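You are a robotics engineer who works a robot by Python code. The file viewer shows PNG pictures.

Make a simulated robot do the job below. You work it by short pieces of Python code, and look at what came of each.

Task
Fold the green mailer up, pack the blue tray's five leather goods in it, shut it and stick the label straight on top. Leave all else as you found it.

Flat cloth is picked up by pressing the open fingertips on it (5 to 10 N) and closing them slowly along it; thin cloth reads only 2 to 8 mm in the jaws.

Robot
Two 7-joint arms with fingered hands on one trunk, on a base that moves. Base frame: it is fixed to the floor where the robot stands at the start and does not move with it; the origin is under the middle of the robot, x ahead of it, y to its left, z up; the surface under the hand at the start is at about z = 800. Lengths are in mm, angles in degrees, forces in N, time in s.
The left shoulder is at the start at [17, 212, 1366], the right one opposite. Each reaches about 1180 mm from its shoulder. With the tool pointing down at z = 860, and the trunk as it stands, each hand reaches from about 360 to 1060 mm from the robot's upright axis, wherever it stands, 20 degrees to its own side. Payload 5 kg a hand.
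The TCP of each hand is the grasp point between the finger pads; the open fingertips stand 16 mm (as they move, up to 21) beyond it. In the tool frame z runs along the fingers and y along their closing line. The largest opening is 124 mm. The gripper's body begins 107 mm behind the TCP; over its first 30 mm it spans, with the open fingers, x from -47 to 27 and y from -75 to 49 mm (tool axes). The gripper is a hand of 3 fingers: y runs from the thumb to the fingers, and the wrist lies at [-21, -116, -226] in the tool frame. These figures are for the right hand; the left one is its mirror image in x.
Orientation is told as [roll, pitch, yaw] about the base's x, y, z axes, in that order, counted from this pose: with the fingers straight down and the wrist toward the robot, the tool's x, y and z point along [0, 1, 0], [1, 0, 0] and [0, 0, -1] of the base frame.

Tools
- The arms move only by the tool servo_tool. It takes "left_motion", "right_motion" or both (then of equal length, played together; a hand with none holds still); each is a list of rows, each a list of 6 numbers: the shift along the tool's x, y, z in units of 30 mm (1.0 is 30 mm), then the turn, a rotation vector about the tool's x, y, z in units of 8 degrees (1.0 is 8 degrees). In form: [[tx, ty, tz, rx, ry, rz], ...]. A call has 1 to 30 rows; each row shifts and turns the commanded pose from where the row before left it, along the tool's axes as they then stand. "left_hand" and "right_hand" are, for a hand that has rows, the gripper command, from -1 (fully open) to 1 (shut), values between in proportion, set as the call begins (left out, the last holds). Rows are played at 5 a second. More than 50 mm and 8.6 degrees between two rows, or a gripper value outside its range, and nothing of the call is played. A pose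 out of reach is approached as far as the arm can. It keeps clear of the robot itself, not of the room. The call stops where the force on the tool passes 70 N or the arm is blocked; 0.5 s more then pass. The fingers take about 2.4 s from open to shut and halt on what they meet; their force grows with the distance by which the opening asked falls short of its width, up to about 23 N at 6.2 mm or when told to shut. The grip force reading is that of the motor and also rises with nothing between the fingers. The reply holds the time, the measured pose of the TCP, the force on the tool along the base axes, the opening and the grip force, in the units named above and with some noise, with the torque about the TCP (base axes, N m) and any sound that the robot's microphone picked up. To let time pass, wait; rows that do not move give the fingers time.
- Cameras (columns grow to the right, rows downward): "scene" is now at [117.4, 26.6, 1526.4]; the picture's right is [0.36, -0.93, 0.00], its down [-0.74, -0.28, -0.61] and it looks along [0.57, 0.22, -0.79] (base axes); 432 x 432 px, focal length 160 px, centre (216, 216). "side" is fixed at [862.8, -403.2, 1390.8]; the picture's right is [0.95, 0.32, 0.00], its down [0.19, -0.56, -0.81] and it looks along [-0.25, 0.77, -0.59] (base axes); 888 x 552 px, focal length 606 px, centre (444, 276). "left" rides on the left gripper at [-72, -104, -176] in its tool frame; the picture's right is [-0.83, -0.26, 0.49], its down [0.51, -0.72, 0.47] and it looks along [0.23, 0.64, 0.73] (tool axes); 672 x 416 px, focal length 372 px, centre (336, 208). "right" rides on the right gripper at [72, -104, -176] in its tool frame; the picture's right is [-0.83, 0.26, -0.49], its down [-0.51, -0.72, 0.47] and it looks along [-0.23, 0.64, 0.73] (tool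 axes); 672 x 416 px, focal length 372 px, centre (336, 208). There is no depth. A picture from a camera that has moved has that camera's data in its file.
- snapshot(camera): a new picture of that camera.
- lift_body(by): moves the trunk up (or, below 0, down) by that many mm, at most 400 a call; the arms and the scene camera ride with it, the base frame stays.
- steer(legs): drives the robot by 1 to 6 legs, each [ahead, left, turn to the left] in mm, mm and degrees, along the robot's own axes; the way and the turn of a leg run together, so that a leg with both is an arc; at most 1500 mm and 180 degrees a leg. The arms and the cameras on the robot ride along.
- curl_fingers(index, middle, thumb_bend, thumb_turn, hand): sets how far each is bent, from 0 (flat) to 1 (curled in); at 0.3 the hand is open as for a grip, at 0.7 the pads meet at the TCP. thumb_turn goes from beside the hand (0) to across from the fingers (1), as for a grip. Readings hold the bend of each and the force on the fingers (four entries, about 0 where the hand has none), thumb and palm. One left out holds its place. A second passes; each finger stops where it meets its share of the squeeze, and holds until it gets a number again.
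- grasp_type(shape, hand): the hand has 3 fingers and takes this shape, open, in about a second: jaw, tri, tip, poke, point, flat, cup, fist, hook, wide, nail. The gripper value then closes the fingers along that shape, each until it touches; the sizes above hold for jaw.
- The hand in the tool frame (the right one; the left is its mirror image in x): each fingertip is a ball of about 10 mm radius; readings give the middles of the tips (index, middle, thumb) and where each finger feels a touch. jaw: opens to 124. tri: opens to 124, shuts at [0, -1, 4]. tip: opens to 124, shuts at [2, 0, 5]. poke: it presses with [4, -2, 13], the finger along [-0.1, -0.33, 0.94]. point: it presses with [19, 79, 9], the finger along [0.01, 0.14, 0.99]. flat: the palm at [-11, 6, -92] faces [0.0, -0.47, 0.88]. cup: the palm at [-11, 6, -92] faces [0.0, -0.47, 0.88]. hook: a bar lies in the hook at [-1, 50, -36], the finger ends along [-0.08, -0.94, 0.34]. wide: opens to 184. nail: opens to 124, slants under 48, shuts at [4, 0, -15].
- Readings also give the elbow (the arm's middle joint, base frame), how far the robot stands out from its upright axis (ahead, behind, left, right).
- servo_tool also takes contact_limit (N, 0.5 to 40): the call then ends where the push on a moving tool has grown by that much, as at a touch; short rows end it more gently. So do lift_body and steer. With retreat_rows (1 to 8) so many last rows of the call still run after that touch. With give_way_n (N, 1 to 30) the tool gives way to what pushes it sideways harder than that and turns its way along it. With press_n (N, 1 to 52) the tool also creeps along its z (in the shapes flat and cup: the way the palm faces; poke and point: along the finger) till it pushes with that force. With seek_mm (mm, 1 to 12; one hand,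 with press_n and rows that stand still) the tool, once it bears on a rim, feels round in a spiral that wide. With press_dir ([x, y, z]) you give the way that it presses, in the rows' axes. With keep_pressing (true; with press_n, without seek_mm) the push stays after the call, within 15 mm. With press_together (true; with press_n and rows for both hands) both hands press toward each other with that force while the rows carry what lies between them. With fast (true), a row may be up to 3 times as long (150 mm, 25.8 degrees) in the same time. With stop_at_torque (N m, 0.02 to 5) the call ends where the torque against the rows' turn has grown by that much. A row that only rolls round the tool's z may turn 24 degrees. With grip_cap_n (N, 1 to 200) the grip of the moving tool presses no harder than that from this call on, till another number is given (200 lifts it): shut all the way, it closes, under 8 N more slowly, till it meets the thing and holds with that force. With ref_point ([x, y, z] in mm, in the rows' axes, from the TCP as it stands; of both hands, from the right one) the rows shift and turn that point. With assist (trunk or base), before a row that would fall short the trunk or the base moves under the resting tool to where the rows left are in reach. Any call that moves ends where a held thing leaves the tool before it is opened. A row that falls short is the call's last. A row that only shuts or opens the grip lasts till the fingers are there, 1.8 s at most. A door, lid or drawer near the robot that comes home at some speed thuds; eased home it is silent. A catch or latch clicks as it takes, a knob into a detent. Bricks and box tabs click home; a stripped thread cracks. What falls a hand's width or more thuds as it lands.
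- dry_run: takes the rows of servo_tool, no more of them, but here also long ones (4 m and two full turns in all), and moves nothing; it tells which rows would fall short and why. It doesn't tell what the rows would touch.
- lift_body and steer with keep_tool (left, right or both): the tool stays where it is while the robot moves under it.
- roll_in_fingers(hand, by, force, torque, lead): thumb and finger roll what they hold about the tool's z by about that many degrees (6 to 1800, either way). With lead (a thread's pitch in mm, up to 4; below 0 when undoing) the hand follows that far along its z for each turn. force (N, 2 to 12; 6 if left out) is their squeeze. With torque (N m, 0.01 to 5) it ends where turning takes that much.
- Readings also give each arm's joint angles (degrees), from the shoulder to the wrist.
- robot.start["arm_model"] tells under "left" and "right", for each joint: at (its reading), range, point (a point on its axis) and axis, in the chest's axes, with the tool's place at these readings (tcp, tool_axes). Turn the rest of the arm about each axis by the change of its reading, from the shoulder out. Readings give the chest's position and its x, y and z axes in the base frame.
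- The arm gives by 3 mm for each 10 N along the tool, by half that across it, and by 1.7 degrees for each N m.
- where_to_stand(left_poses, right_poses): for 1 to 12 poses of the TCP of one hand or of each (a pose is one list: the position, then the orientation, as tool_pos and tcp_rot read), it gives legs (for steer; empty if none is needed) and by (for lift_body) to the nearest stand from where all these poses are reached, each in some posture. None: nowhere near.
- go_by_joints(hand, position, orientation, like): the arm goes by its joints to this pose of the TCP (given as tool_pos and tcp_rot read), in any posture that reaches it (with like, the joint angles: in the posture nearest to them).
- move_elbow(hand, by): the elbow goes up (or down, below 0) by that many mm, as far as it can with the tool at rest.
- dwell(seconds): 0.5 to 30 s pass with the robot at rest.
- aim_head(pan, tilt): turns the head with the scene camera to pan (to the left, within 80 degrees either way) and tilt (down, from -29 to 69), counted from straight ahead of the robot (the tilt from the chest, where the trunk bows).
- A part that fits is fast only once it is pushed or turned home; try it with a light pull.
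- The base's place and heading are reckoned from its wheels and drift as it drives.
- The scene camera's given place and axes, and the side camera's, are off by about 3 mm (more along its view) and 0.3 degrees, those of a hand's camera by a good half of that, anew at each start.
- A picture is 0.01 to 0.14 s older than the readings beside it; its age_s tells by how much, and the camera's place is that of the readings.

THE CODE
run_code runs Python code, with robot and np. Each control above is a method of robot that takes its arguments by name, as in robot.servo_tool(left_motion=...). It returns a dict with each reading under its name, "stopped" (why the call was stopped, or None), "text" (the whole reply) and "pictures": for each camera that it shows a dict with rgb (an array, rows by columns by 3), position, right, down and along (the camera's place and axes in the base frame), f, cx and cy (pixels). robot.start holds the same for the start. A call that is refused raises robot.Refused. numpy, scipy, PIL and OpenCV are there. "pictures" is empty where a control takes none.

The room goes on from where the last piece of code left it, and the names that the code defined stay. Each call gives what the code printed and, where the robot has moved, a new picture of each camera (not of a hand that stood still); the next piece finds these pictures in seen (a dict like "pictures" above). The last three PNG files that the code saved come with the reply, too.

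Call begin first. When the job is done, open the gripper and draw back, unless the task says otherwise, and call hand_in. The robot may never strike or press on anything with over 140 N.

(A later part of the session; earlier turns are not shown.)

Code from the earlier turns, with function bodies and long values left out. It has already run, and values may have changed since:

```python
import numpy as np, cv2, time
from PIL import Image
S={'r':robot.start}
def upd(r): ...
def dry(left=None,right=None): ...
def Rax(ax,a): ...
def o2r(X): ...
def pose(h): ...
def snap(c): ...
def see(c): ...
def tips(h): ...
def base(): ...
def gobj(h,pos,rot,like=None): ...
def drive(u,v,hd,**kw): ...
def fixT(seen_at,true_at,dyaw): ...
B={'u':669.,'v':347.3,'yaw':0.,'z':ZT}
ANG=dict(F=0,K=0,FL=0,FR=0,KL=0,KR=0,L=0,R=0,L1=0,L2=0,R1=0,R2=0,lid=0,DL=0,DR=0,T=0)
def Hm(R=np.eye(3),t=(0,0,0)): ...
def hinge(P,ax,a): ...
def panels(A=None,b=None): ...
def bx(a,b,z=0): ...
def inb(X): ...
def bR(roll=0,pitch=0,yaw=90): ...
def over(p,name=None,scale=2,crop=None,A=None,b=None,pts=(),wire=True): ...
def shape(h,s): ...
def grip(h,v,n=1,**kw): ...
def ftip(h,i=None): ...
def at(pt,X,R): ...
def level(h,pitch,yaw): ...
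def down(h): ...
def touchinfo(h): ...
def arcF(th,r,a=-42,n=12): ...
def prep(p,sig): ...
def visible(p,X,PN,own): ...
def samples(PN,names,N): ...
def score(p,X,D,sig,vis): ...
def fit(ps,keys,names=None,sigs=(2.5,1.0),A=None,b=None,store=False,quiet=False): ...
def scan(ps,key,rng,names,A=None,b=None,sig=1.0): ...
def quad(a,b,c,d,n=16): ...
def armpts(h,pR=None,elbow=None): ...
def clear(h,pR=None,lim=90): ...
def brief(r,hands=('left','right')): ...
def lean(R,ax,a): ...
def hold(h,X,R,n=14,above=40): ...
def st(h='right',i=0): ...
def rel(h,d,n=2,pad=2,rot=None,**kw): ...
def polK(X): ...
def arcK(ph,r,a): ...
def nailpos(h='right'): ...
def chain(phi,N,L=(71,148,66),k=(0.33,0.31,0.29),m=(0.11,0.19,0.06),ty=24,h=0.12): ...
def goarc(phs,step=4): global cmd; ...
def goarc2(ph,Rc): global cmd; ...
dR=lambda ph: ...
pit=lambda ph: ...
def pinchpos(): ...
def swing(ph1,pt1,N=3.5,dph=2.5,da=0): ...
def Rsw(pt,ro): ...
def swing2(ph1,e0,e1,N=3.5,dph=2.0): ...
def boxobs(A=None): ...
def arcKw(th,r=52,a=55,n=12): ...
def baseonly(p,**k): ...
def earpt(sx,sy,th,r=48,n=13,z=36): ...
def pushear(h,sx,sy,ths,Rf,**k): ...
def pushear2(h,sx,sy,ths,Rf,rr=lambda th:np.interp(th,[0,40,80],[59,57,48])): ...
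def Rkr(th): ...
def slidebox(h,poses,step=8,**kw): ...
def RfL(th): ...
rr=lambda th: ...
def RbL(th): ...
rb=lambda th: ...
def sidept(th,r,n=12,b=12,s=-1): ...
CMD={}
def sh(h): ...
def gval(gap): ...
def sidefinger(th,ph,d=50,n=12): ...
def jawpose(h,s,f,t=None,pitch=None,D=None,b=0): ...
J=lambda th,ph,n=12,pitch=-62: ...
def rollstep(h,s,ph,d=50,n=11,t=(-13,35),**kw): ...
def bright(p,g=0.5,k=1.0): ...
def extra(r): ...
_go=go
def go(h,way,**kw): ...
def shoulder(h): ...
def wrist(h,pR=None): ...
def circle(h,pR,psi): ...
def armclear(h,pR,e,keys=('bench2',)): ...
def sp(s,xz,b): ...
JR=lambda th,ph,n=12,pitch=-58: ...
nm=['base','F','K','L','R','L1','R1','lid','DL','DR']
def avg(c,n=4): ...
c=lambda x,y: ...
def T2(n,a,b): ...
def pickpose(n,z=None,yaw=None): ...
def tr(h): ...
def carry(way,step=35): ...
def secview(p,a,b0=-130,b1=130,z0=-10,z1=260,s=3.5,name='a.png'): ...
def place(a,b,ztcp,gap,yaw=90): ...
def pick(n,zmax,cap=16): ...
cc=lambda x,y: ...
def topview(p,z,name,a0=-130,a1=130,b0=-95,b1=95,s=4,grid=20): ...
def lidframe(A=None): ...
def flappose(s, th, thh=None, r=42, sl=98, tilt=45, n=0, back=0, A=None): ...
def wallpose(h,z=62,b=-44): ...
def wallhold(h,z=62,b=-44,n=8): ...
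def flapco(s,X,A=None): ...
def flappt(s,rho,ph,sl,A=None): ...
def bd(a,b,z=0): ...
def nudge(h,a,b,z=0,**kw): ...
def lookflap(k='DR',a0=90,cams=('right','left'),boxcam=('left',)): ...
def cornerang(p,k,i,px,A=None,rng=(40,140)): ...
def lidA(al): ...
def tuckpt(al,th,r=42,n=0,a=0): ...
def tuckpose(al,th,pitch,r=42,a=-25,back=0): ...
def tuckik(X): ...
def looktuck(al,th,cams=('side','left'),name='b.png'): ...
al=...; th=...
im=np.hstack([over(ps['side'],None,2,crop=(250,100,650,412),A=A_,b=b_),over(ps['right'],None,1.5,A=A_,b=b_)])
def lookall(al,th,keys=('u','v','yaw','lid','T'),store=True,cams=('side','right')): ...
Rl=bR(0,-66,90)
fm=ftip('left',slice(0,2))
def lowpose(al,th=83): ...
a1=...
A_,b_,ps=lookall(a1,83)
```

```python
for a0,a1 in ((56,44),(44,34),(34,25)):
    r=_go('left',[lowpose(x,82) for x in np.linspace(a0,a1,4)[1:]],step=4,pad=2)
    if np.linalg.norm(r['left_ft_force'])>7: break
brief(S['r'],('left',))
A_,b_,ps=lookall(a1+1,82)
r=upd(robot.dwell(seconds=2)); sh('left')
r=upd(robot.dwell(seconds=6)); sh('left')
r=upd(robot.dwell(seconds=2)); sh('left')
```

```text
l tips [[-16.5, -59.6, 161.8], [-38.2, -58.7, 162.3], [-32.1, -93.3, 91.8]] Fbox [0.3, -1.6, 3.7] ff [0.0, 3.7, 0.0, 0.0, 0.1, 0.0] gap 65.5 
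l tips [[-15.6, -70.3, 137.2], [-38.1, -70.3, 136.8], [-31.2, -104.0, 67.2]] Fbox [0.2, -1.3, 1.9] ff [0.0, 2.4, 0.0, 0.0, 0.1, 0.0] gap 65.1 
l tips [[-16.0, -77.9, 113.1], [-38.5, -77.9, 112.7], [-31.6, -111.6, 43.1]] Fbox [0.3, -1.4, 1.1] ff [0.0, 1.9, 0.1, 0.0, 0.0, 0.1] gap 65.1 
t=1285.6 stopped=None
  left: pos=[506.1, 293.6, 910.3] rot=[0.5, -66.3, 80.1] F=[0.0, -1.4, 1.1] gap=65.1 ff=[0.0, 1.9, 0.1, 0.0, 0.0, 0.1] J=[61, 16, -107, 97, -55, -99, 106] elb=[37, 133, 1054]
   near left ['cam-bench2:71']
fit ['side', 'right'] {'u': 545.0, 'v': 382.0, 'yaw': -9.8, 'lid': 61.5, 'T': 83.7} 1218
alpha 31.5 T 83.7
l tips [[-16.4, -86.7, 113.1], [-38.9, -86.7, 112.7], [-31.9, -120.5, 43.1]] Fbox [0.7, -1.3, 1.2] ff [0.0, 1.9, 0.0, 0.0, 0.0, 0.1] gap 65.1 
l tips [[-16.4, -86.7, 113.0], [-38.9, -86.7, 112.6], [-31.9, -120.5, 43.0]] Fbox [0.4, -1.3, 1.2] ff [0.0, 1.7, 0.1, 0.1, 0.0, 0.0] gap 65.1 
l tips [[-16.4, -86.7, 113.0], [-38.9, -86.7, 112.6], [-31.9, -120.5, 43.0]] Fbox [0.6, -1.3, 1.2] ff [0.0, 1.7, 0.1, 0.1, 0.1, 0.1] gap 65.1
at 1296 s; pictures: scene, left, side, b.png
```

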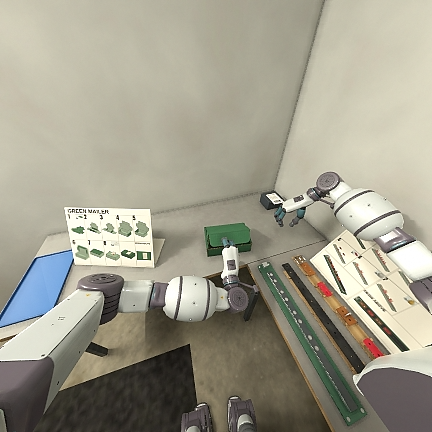

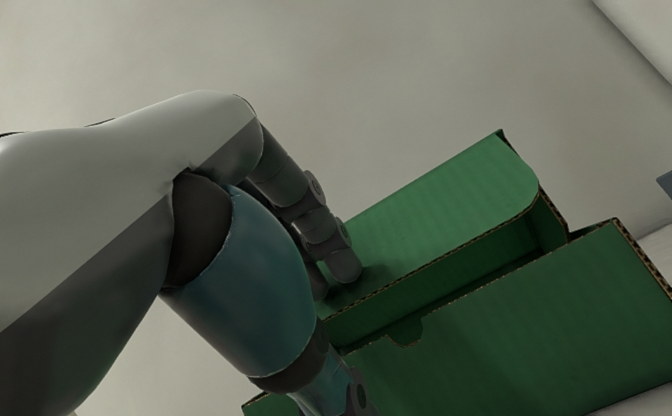

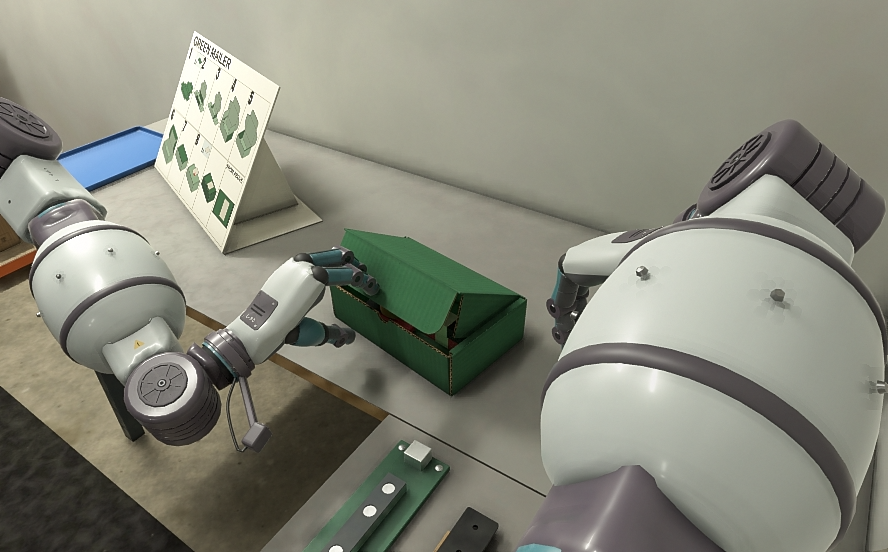

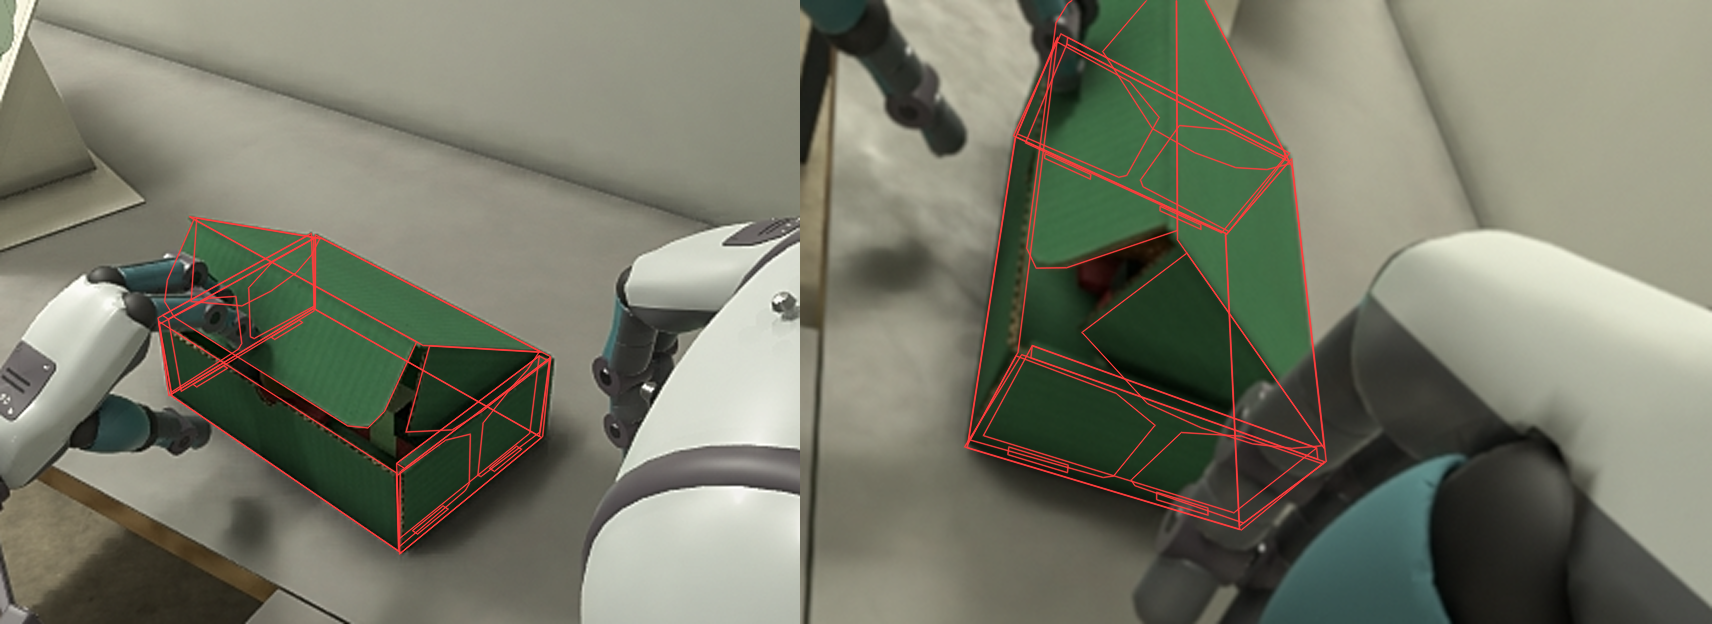

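```python
T=tips('left'); fmid=T[:2].mean(0)
O,ea,es,en=lidframe(); d=fmid-O; rad=np.hypot(d@es,d@en); print(rad,np.degrees(np.arctan2(d@en,d@es)))
p0,R0_=CMD['left']; off=p0-fmid
way=[]
for da,dr in ((6,1),(14,3),(22,6),(30,9),(38,13),(44,20)):
    X=O+Rax(ea,-da)@(d*(1+dr/np.linalg.norm(d))); way.append((X+off,R0_))
print([inb(w[0]-off).round() for w in way])
r=_go('left',way[:3],step=4); r=_go('left',way[3:],step=4)
r=nudge('left',0,-45,15,step=10)
A_,b_,ps=lookall(62,72)
```

```text
171.34473729039195 17.349656725743316
[array([-28., -82., 130.]), array([-28., -74., 153.]), array([-29., -64., 175.]), array([-29., -50., 196.]), array([-30., -34., 216.]), array([-31., -21., 233.])]
l tips [[-18.8, -64.9, 175.6], [-41.3, -64.9, 175.2], [-34.8, -98.7, 104.1]] Fbox [-0.2, 0.1, 0.0] ff [0.0, 0.1, 0.0, 0.0, 0.1, 0.0] gap 66.0 
l tips [[-20.2, -22.8, 233.2], [-42.7, -22.9, 232.8], [-36.5, -57.2, 161.0]] Fbox [-0.1, -0.2, -0.2] ff [0.1, 0.1, 0.0, 0.0, 0.3, 0.0] gap 66.6 
l tips [[-19.6, -67.7, 246.9], [-42.1, -67.7, 246.5], [-36.0, -101.0, 176.6]] Fbox [0.0, -0.3, 0.2] ff [0.0, 0.1, 0.1, 0.0, 0.0, 0.0] gap 65.9 
fit ['side', 'right'] {'u': 546.7, 'v': 384.9, 'yaw': -10.3, 'lid': 41.8, 'T': 61.0} 1291
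alpha 51.2 T 61.0
at 1307 s; pictures: scene, left, side, b.png
```

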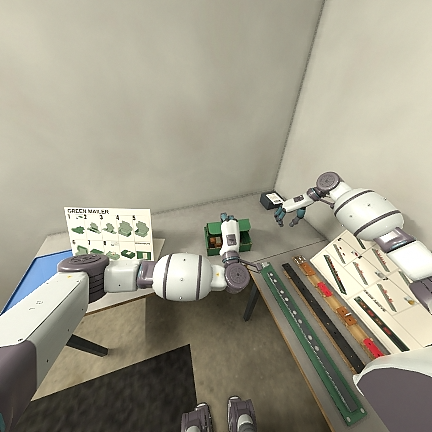

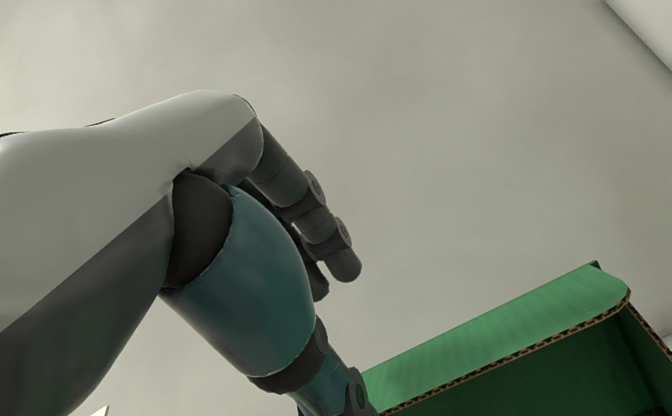

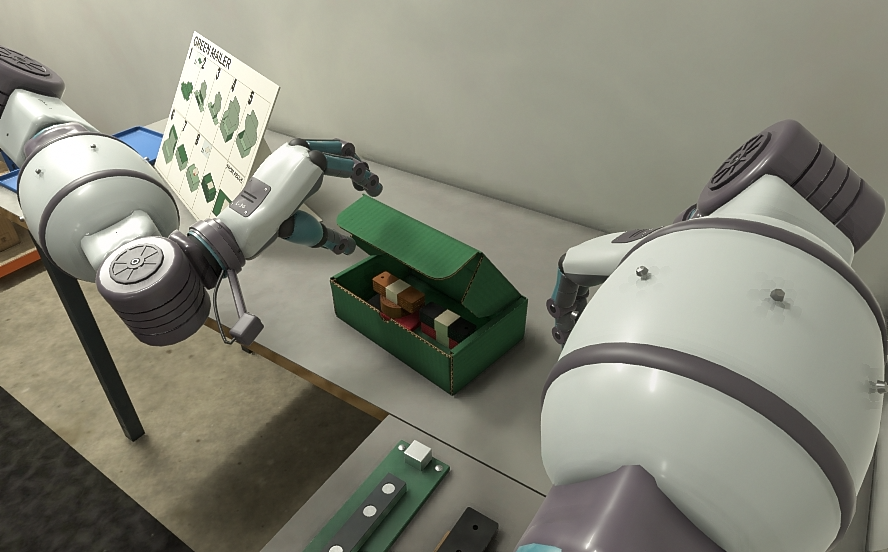

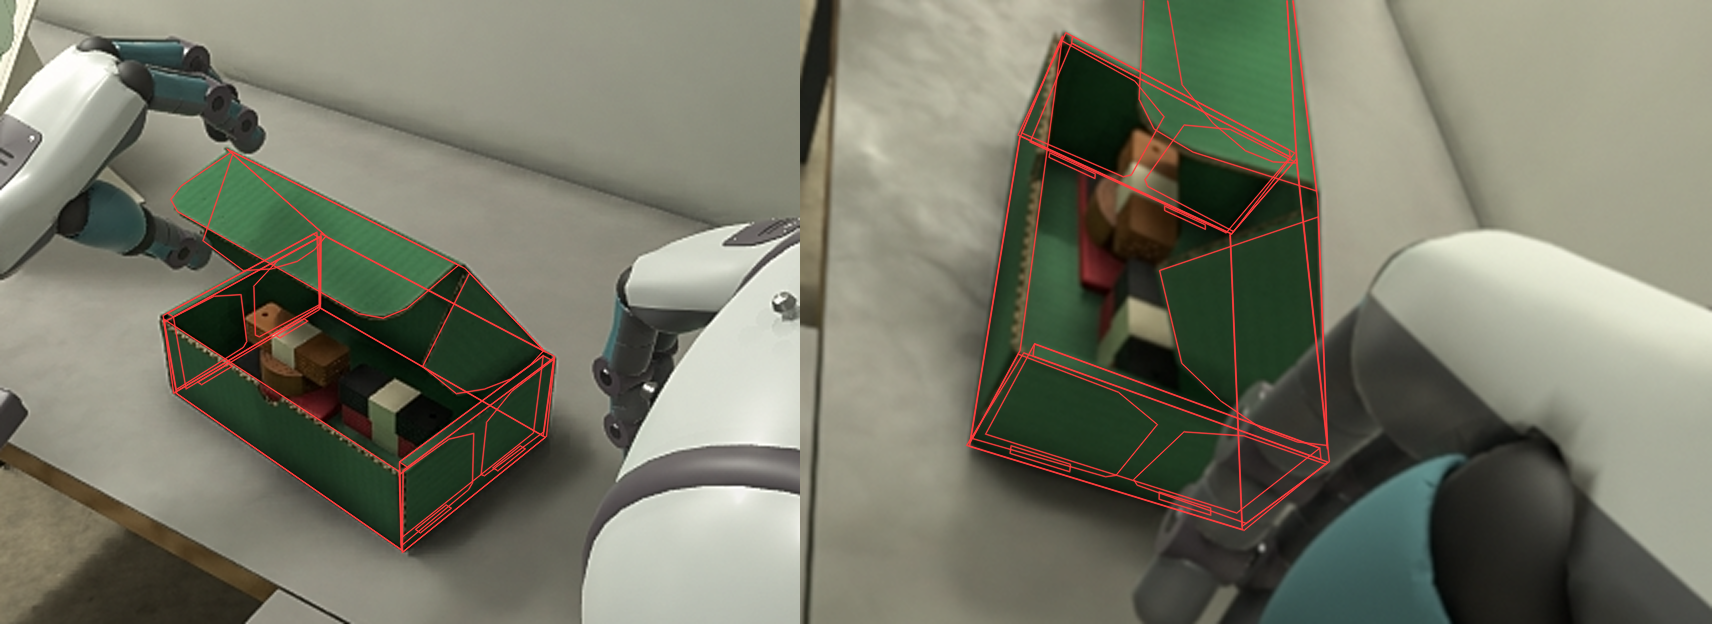

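```python
boxobs()
def lidpt(al,s,n,a=0):
    O,ea,es,en=lidframe(lidA(al)); return O+a*ea+s*es+n*en
def jaw2(f,t=None,gap=None,pitch=None):
    f=inb(f)
    if t is not None:
        t=inb(t); d=f-t; D=np.hypot(d[1],d[2]); gap=D-20; pitch=-np.degrees(np.arctan2(d[2],d[1]))
    z0=4+4*np.sin(np.pi*np.clip(gap,0,124)/124)
    return at([0,gap/2+10,z0-1],bx(0,f[1],f[2]),bR(0,pitch,90)),gap,pitch
go('left',(bx(-10,-70,265),bR(0,-40,90)),step=15,astep=5,fresh=True,show=False)
shape('left','jaw'); CMD['left']=None
w0=jaw2(lidpt(51,95,-12)+[0,0,85],gap=118,pitch=-8)[0]; w1=jaw2(lidpt(51,95,-20),gap=118,pitch=0)[0]
go('left',w0,step=15,astep=5,val=gval(118),grip_cap_n=200)
r=go('left',w1,step=5,contact_limit=2); brief(r,('left',))
if not r['stopped']:
    r=_go('left',[jaw2(lidpt(x,95,-12),gap=118,pitch=0)[0] for x in (51,46,41,36,31)],step=3)
A_,b_,ps=lookall(32,61)
```

```text
l tips [[8.0, 27.7, 237.2], [-16.7, 27.0, 237.2], [-1.3, -110.7, 221.1]] Fbox [-0.2, 0.2, -0.3] ff [0.0, 0.0, 0.0, 0.0, 0.1, 0.0] gap 116.2 
l tips [[9.3, 33.9, 154.8], [-15.4, 33.3, 154.8], [0.0, -102.9, 156.6]] Fbox [-0.4, 0.6, 0.0] ff [0.0, 0.1, 0.0, 0.0, 0.0, 0.1] gap 118.3 
t=1315.6 stopped=None
  left: pos=[540.7, 351.6, 963.1] rot=[-0.4, 0.1, 79.5] F=[-0.3, 0.6, 0.0] gap=118.3 ff=[0.0, 0.1, 0.0, 0.0, 0.0, 0.1] J=[69, 13, -72, 97, 24, -90, 72] elb=[66, 176, 1117]
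   near left ['knuck-box:44']
l tips [[8.9, 1.7, 126.7], [-15.1, 2.3, 126.5], [-0.6, -135.0, 128.2]] Fbox [0.5, 1.1, 0.7] ff [0.7, 0.7, 0.0, 0.1, 0.0, 0.0] gap 116.3 
fit ['side', 'right'] {'u': 546.1, 'v': 384.0, 'yaw': -10.0, 'lid': 60.7, 'T': 62.6} 1139
alpha 32.3 T 62.6
at 1319 s; pictures: scene, left, side, b.png
```

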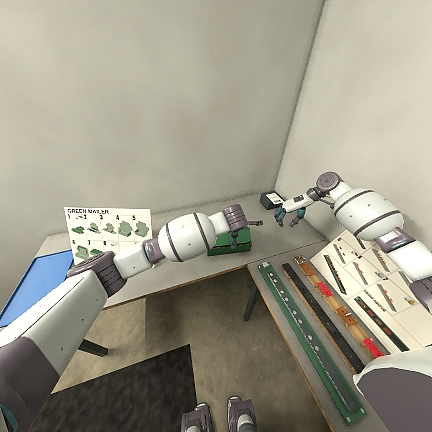

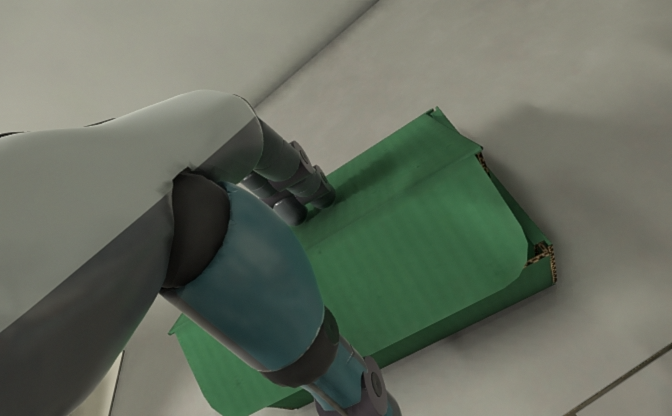

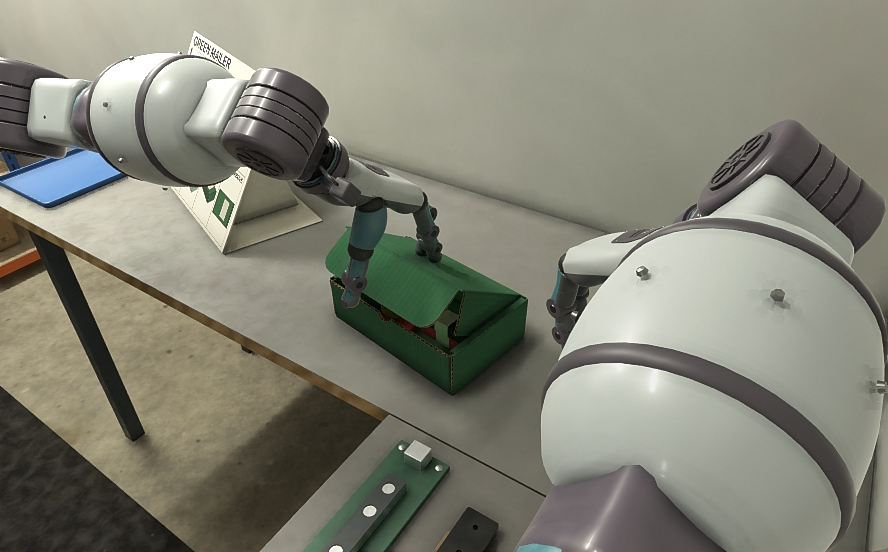

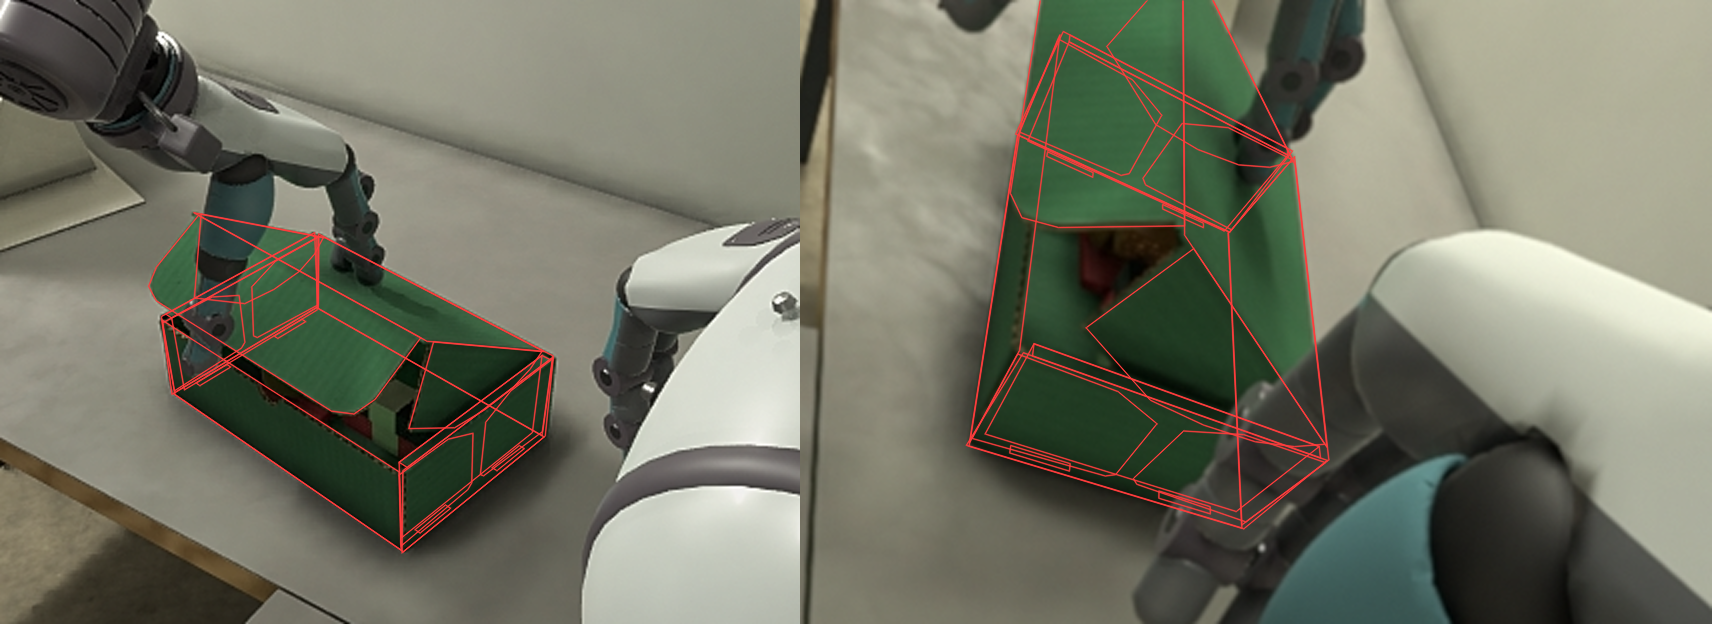

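```python
print(ftip('left'))
def jawstep(f,t=None,gap=None,pitch=None,n=2,show=True):
    f=inb(f)
    if t is not None:
        t=inb(t); d=f-t; gap=np.hypot(d[1],d[2])-20; pitch=-np.degrees(np.arctan2(d[2],d[1]))
    z0=JZ+3.5*np.sin(np.pi*np.clip(gap,0,124)/124)
    w=at([0,gap/2+10,z0],bx(0,f[1],f[2]),bR(0,pitch,90))
    r=_go('left',(w[0],w[1],n),val=gval(gap),pad=1,show=False)
    if show: print(f'gap {gap:.1f} pitch {pitch:.1f} f',f[1:].round(1),'t',None if t is None else t[1:].round(1)); sh('left')
    return r
JZ=ftip('left')[:2,2].mean()-3.5*np.sin(np.pi*118/124); print(JZ)
F0=tips('left')[:2].mean(0)
for g in (110,102,94,86): jawstep(F0,gap=g,pitch=0.5,n=1,show=(g==86))
print(ftip('left'))
for th in (66,78,88):
    r=jawstep(F0,tuckpt(31,th,45,-12))
A_,b_,ps=lookall(31,85)
```

```text
[[ -9.   67.8   5.2]
 [ 15.   68.2   5.2]
 [ -0.2 -69.    3.6]]
4.670002778733981
gap 86.0 pitch 0.5 f [  3.  126.6] t None
l tips [[9.7, 7.9, 128.0], [-14.3, 9.7, 128.4], [1.0, -108.1, 129.6]] Fbox [-0.7, -1.2, 0.2] ff [0.5, 0.1, 0.0, 0.0, 0.4, 0.0] gap 105.7 
[[ -8.4  59.    5.9]
 [ 15.6  60.8   5.4]
 [  0.2 -57.    5.1]]
gap 74.3 pitch 2.8 f [  3.  126.6] t [-91.2 131.1]
l tips [[9.3, 14.0, 126.7], [-13.8, 16.2, 127.4], [1.6, -100.9, 133.8]] Fbox [-0.1, 0.3, 1.2] ff [0.4, 0.1, 0.0, 0.0, 0.5, 0.0] gap 104.4 
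gap 70.0 pitch -2.7 f [  3.  126.6] t [-86.9 122.4]
l tips [[10.4, 13.2, 127.1], [-13.0, 16.8, 127.2], [1.4, -99.2, 126.3]] Fbox [0.6, -0.7, 0.6] ff [0.1, 0.0, 0.0, 0.0, 0.8, 0.1] gap 102.1 stopped in row 3 (left hand): the held thing left the tool; the commanded pose is now the measured one
gap 65.7 pitch -7.1 f [  3.  126.6] t [-82.  115.9]
l tips [[8.7, 15.6, 131.3], [-14.3, 17.3, 132.3], [1.0, -94.6, 118.0]] Fbox [0.4, -1.0, 1.3] ff [0.1, 0.0, 0.0, 0.0, 1.4, 0.1] gap 99.1 
fit ['side', 'right'] {'u': 546.3, 'v': 383.7, 'yaw': -10.1, 'lid': 58.1, 'T': 79.2} 1161
alpha 34.9 T 79.2
at 1326 s; pictures: scene, left, side, b.png
```

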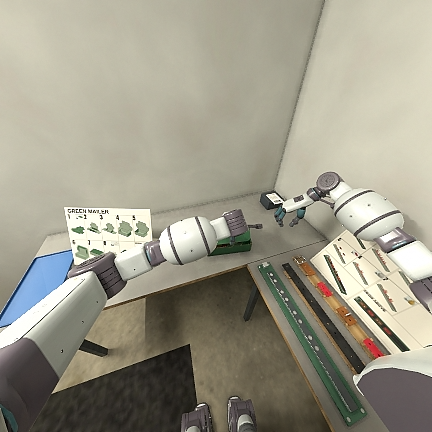

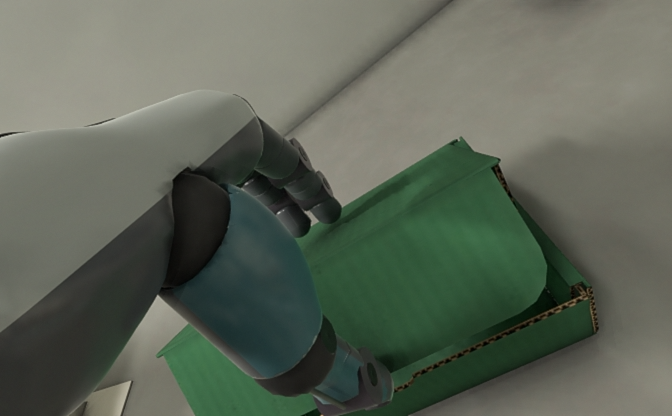

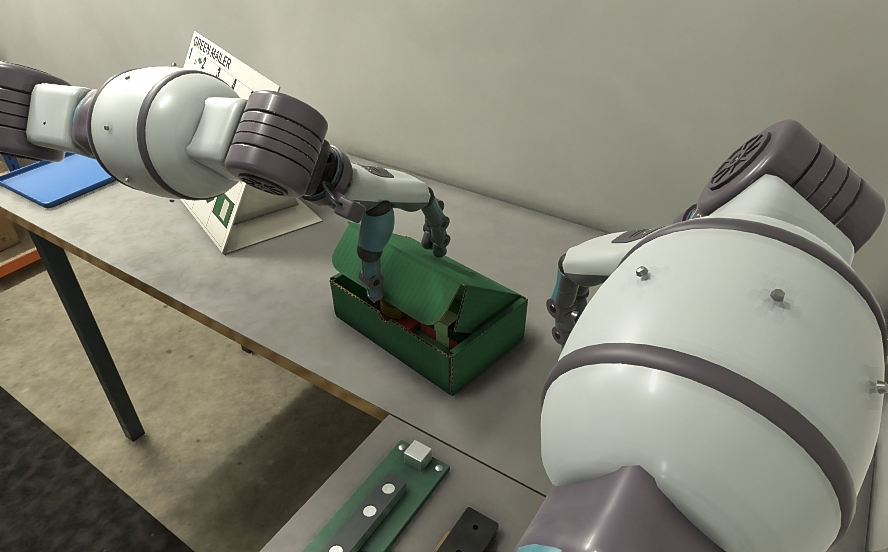

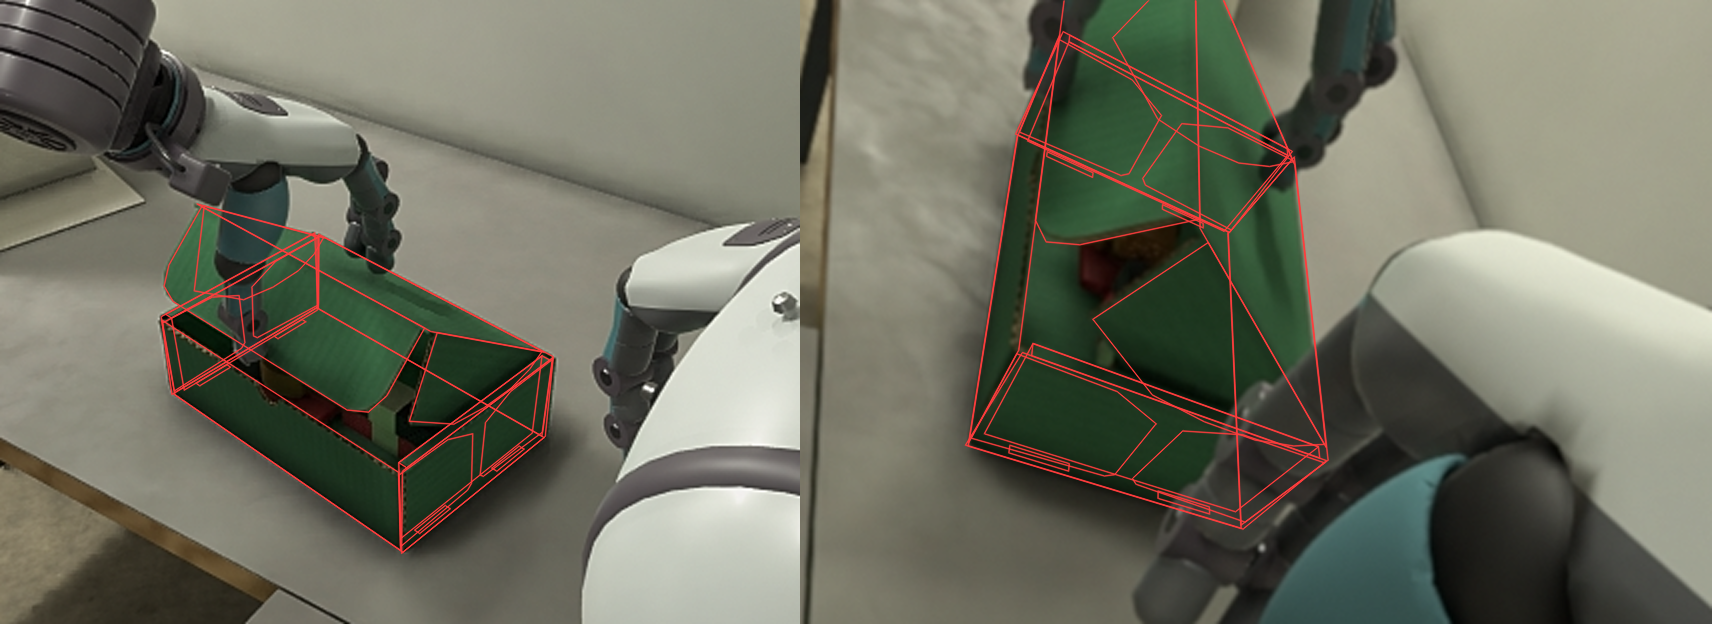

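```python
p,R=pose('left')
r=_go('left',[(p+bd(0,-6,14),R),(p+bd(0,-8,45),R),(p+bd(0,-8,105),R)],step=6,val=gval(118),fresh=True)
r=go('left',(p+bd(0,-25,115),bR(0,0,90)),step=10,val=gval(62),pad=5); print(ftip('left'))
A_,b_,ps=lookall(51,61); boxobs()
def stoppose(b,z,lean_=8):
    R=lean(bR(0,0,174.3),[1,0,0],-lean_); return at([4.5,0,6],bx(0,b,z),R)
print(inb(stoppose(93,52)[0]+stoppose(93,52)[1]@[-21,-116,-226]))
dry(right=[(bx(230,70,170),bR(0,0,170)),stoppose(125,150),stoppose(110,52),stoppose(93,52)])
```

```text
l tips [[9.3, 19.9, 240.0], [-15.9, 19.3, 240.4], [0.1, -116.9, 224.9]] Fbox [-0.1, 0.2, 0.2] ff [0.1, 0.1, 0.0, 0.1, 0.1, 0.1] gap 117.6 
l tips [[7.4, -26.5, 240.6], [-16.6, -26.5, 240.5], [-1.4, -108.2, 242.8]] Fbox [-0.2, -0.4, -0.2] ff [0.0, 0.0, 0.0, 0.0, 0.0, 0.0] gap 61.9 
[[ -8.4  40.3   5.5]
 [ 15.6  40.3   5.5]
 [  0.5 -41.4   3.1]]
fit ['side', 'right'] {'u': 546.5, 'v': 384.4, 'yaw': -9.8, 'lid': 48.8, 'T': 62.7} 1230
alpha 44.2 T 62.7
[117.95909973 139.00617074 279.81425119]
every row is in reach
right fingertips at the last pose, as now bent (base frame): [[666.0, 315.0, 856.0], [678.0, 335.0, 853.0], [711.0, 296.0, 858.0]]
at 1333 s; pictures: scene, left, side, b.png
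```

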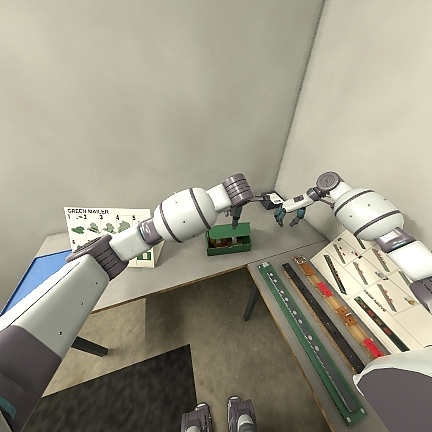

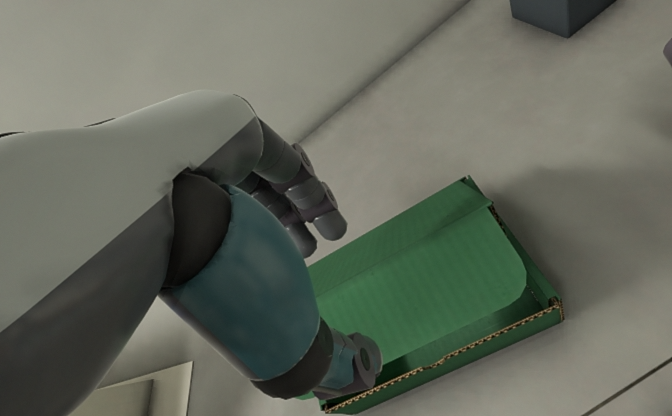

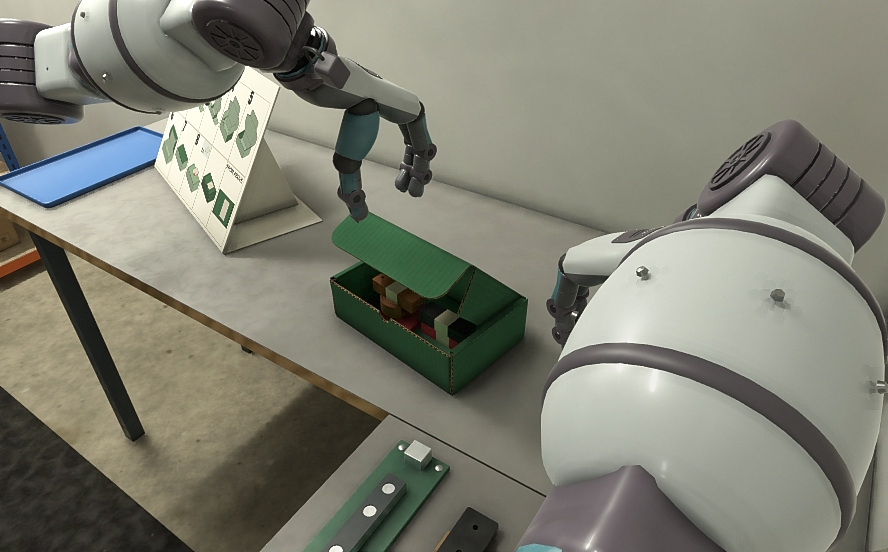

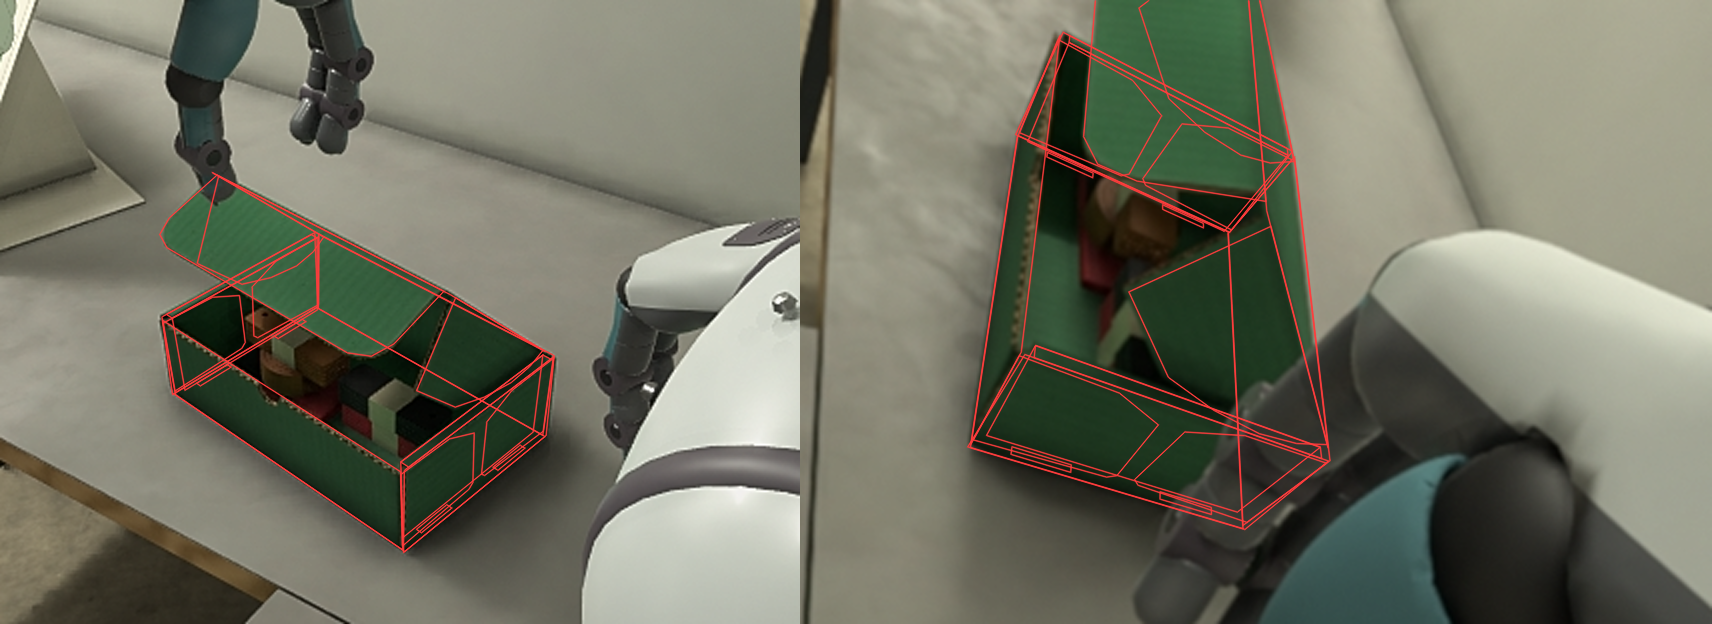

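```python
go('right',[(bx(240,70,165),bR(0,0,170))],step=20,val=gval(70),fresh=True,show=False); brief(S['r'],('right',))
go('right',[(bx(130,125,140),stoppose(125,140)[1]),stoppose(125,120)],step=20,show=False); brief(S['r'],('right',))
r=go('right',stoppose(108,54),step=8,contact_limit=2)
r=go('right',stoppose(94,54),step=2,contact_limit=1.0); brief(S['r'],('right',))
ps={c:avg(c,2) for c in ('side','left','right')}
im=np.hstack([over(ps[c],None,1.3) for c in ('left','right')]); Image.fromarray(im).save('b.png')
```

```text
t=1335.4 stopped=None
  right: pos=[794.9, 412.3, 967.6] rot=[0.0, 0.0, 160.2] F=[-0.2, 0.4, -0.2] gap=66.7 ff=[0.1, 0.0, 0.1, 0.1, 0.0, 0.1] J=[63, 38, -32, 58, 84, -90, -76] elb=[819, -37, 1152]
t=1339.0 stopped=None
  right: pos=[569.7, 512.4, 927.8] rot=[7.9, 1.1, 164.1] F=[-0.5, 0.2, -0.1] gap=66.8 ff=[0.0, 0.0, 0.1, 0.0, 0.0, 0.0] J=[73, 16, -40, 38, 78, -88, -72] elb=[667, 90, 1167]
   near right ['fore-box:89']
r tips [[-45.1, 112.8, 54.9], [-43.2, 136.3, 51.8], [43.6, 113.7, 56.3]] Fbox [-0.3, 0.1, -0.2] ff [0.0, 0.1, 0.0, 0.0, 0.1, 0.1] gap 66.8 
r tips [[-43.1, 95.3, 54.9], [-41.2, 118.8, 51.6], [45.6, 96.1, 56.4]] Fbox [0.2, 0.5, -0.1] ff [0.0, 0.0, 0.0, 0.0, 0.1, 0.0] gap 66.8 
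t=1344.9 stopped=None
  right: pos=[564.7, 482.0, 862.1] rot=[8.3, 0.8, 164.6] F=[0.3, 0.5, -0.1] gap=66.8 ff=[0.0, 0.0, 0.0, 0.0, 0.1, 0.0] J=[67, 18, -40, 43, 79, -85, -73] elb=[675, 61, 1126]
   near right ['fore-box:40']
at 1345 s; pictures: scene, right, side, b.png
```

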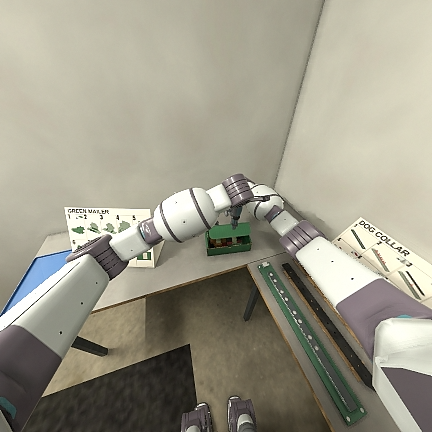

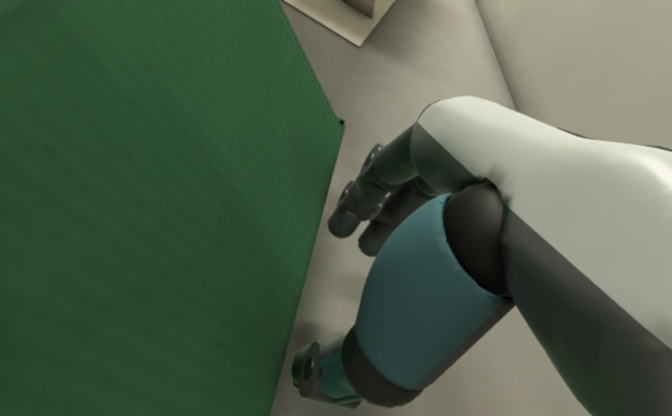

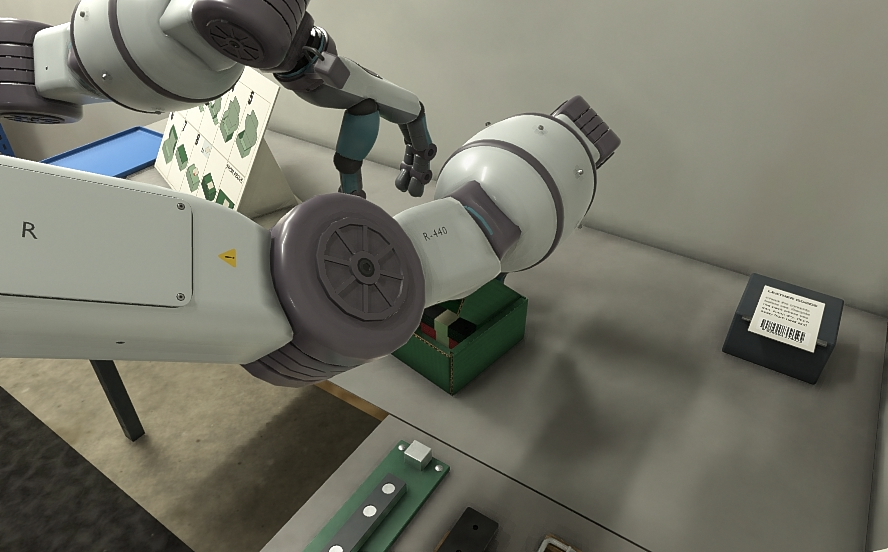

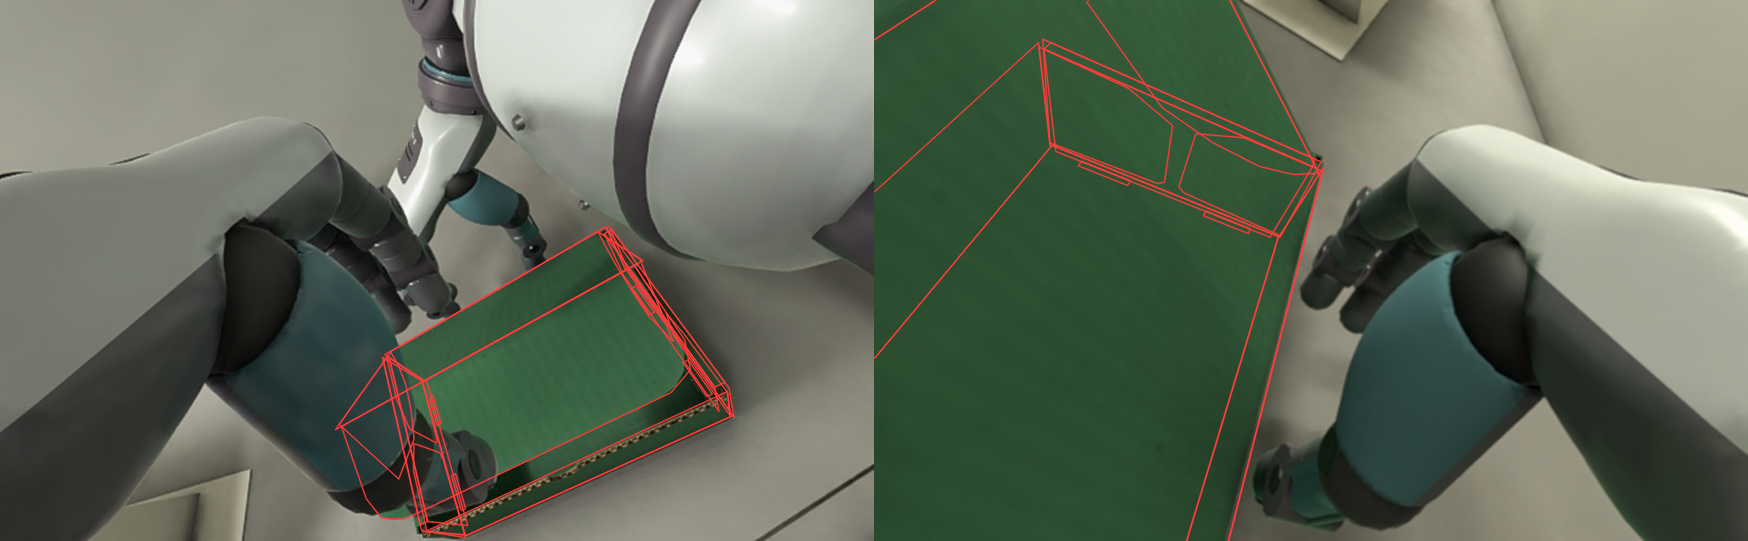

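```python
nudge('right',0,-3,0,step=1.5)
TH=ftip('left')[2].copy(); AT=-22
def thumbpose(al,th,r,pitch,n=-12.5): return at(TH,tuckpt(al,th,r,n,AT),bR(0,pitch,90))
def camgap():
    p,R=pose('left'); cam=p+R@[-72,-104,-176]; return [round(np.linalg.norm(cam-c)-rr) for c,rr,n_ in armpts('right')[:5]]
go('left',thumbpose(44,62,43,-3,n=-35),step=10,fresh=True); print(camgap())
r=_go('left',[thumbpose(44,62,43,-3),thumbpose(39,70,42,-8),thumbpose(35,79,41,-13)],step=3); sh('right'); print(camgap())
r=_go('left',[thumbpose(32,90,40,-18)],step=2); sh('right'); print(camgap())
def lookleft(al,th):
    p=avg('left',3)
    A_,b_=fit(p,['u','v','yaw'],['F','R','R1','L','L1'])
    A_,b_=fit(p,['lid','T'],['lid','T'],A={**lidA(al),'T':th},b=b_)
    print('alpha',round(180-A_['K']-A_['lid'],1),'T',round(A_['T'],1))
    im=np.hstack([over(p,None,2.4,crop=(290,130,672,416),A=A_,b=b_,wire=w) for w in (False,True)]); Image.fromarray(im).save('b.png'); return A_,b_,p
A_,b_,p=lookleft(32,88)
```

```text
r tips [[-44.0, 91.9, 56.5], [-42.1, 115.4, 53.2], [44.7, 92.7, 58.0]] Fbox [0.1, 0.1, -0.0] ff [0.0, 0.0, 0.0, 0.1, 0.0, 0.0] gap 66.8 
l tips [[-13.3, 3.3, 196.0], [-36.8, 4.2, 196.7], [-21.5, -78.8, 193.3]] Fbox [0.4, 0.4, -0.3] ff [0.1, 0.1, 0.0, 0.1, 0.1, 0.0] gap 62.0 
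[113, 51, 56, 160, 233]
l tips [[-13.3, -0.8, 151.9], [-36.7, 0.2, 152.9], [-22.1, -81.2, 135.4]] Fbox [-0.0, -1.4, 1.2] ff [0.1, 0.0, 0.1, 0.1, 1.9, 0.0] gap 62.4 
r tips [[-44.0, 91.7, 56.6], [-42.1, 115.2, 53.3], [44.7, 92.5, 58.1]] Fbox [-0.1, -0.1, -0.2] ff [0.0, 0.0, 0.0, 0.0, 0.1, 0.0] gap 66.8 
[85, 36, 62, 176, 252]
l tips [[-14.2, 0.2, 145.9], [-37.7, 0.9, 147.0], [-22.8, -78.5, 122.4]] Fbox [-0.2, -2.0, 1.2] ff [0.0, 0.0, 0.0, 0.0, 2.2, 0.0] gap 62.4 
r tips [[-44.1, 91.8, 56.7], [-42.2, 115.3, 53.4], [46.2, 90.7, 57.6]] Fbox [-0.6, 1.0, 0.7] ff [0.2, 0.0, 0.0, 0.1, 1.0, 0.1] gap 69.8 
[82, 44, 75, 188, 263]
fit ['left'] {'u': 545.5, 'v': 386.1, 'yaw': -10.5} 112
fit ['left'] {'lid': 56.5, 'T': 82.2} 141
alpha 36.5 T 82.2
at 1354 s; pictures: scene, right, left, side, b.png
```

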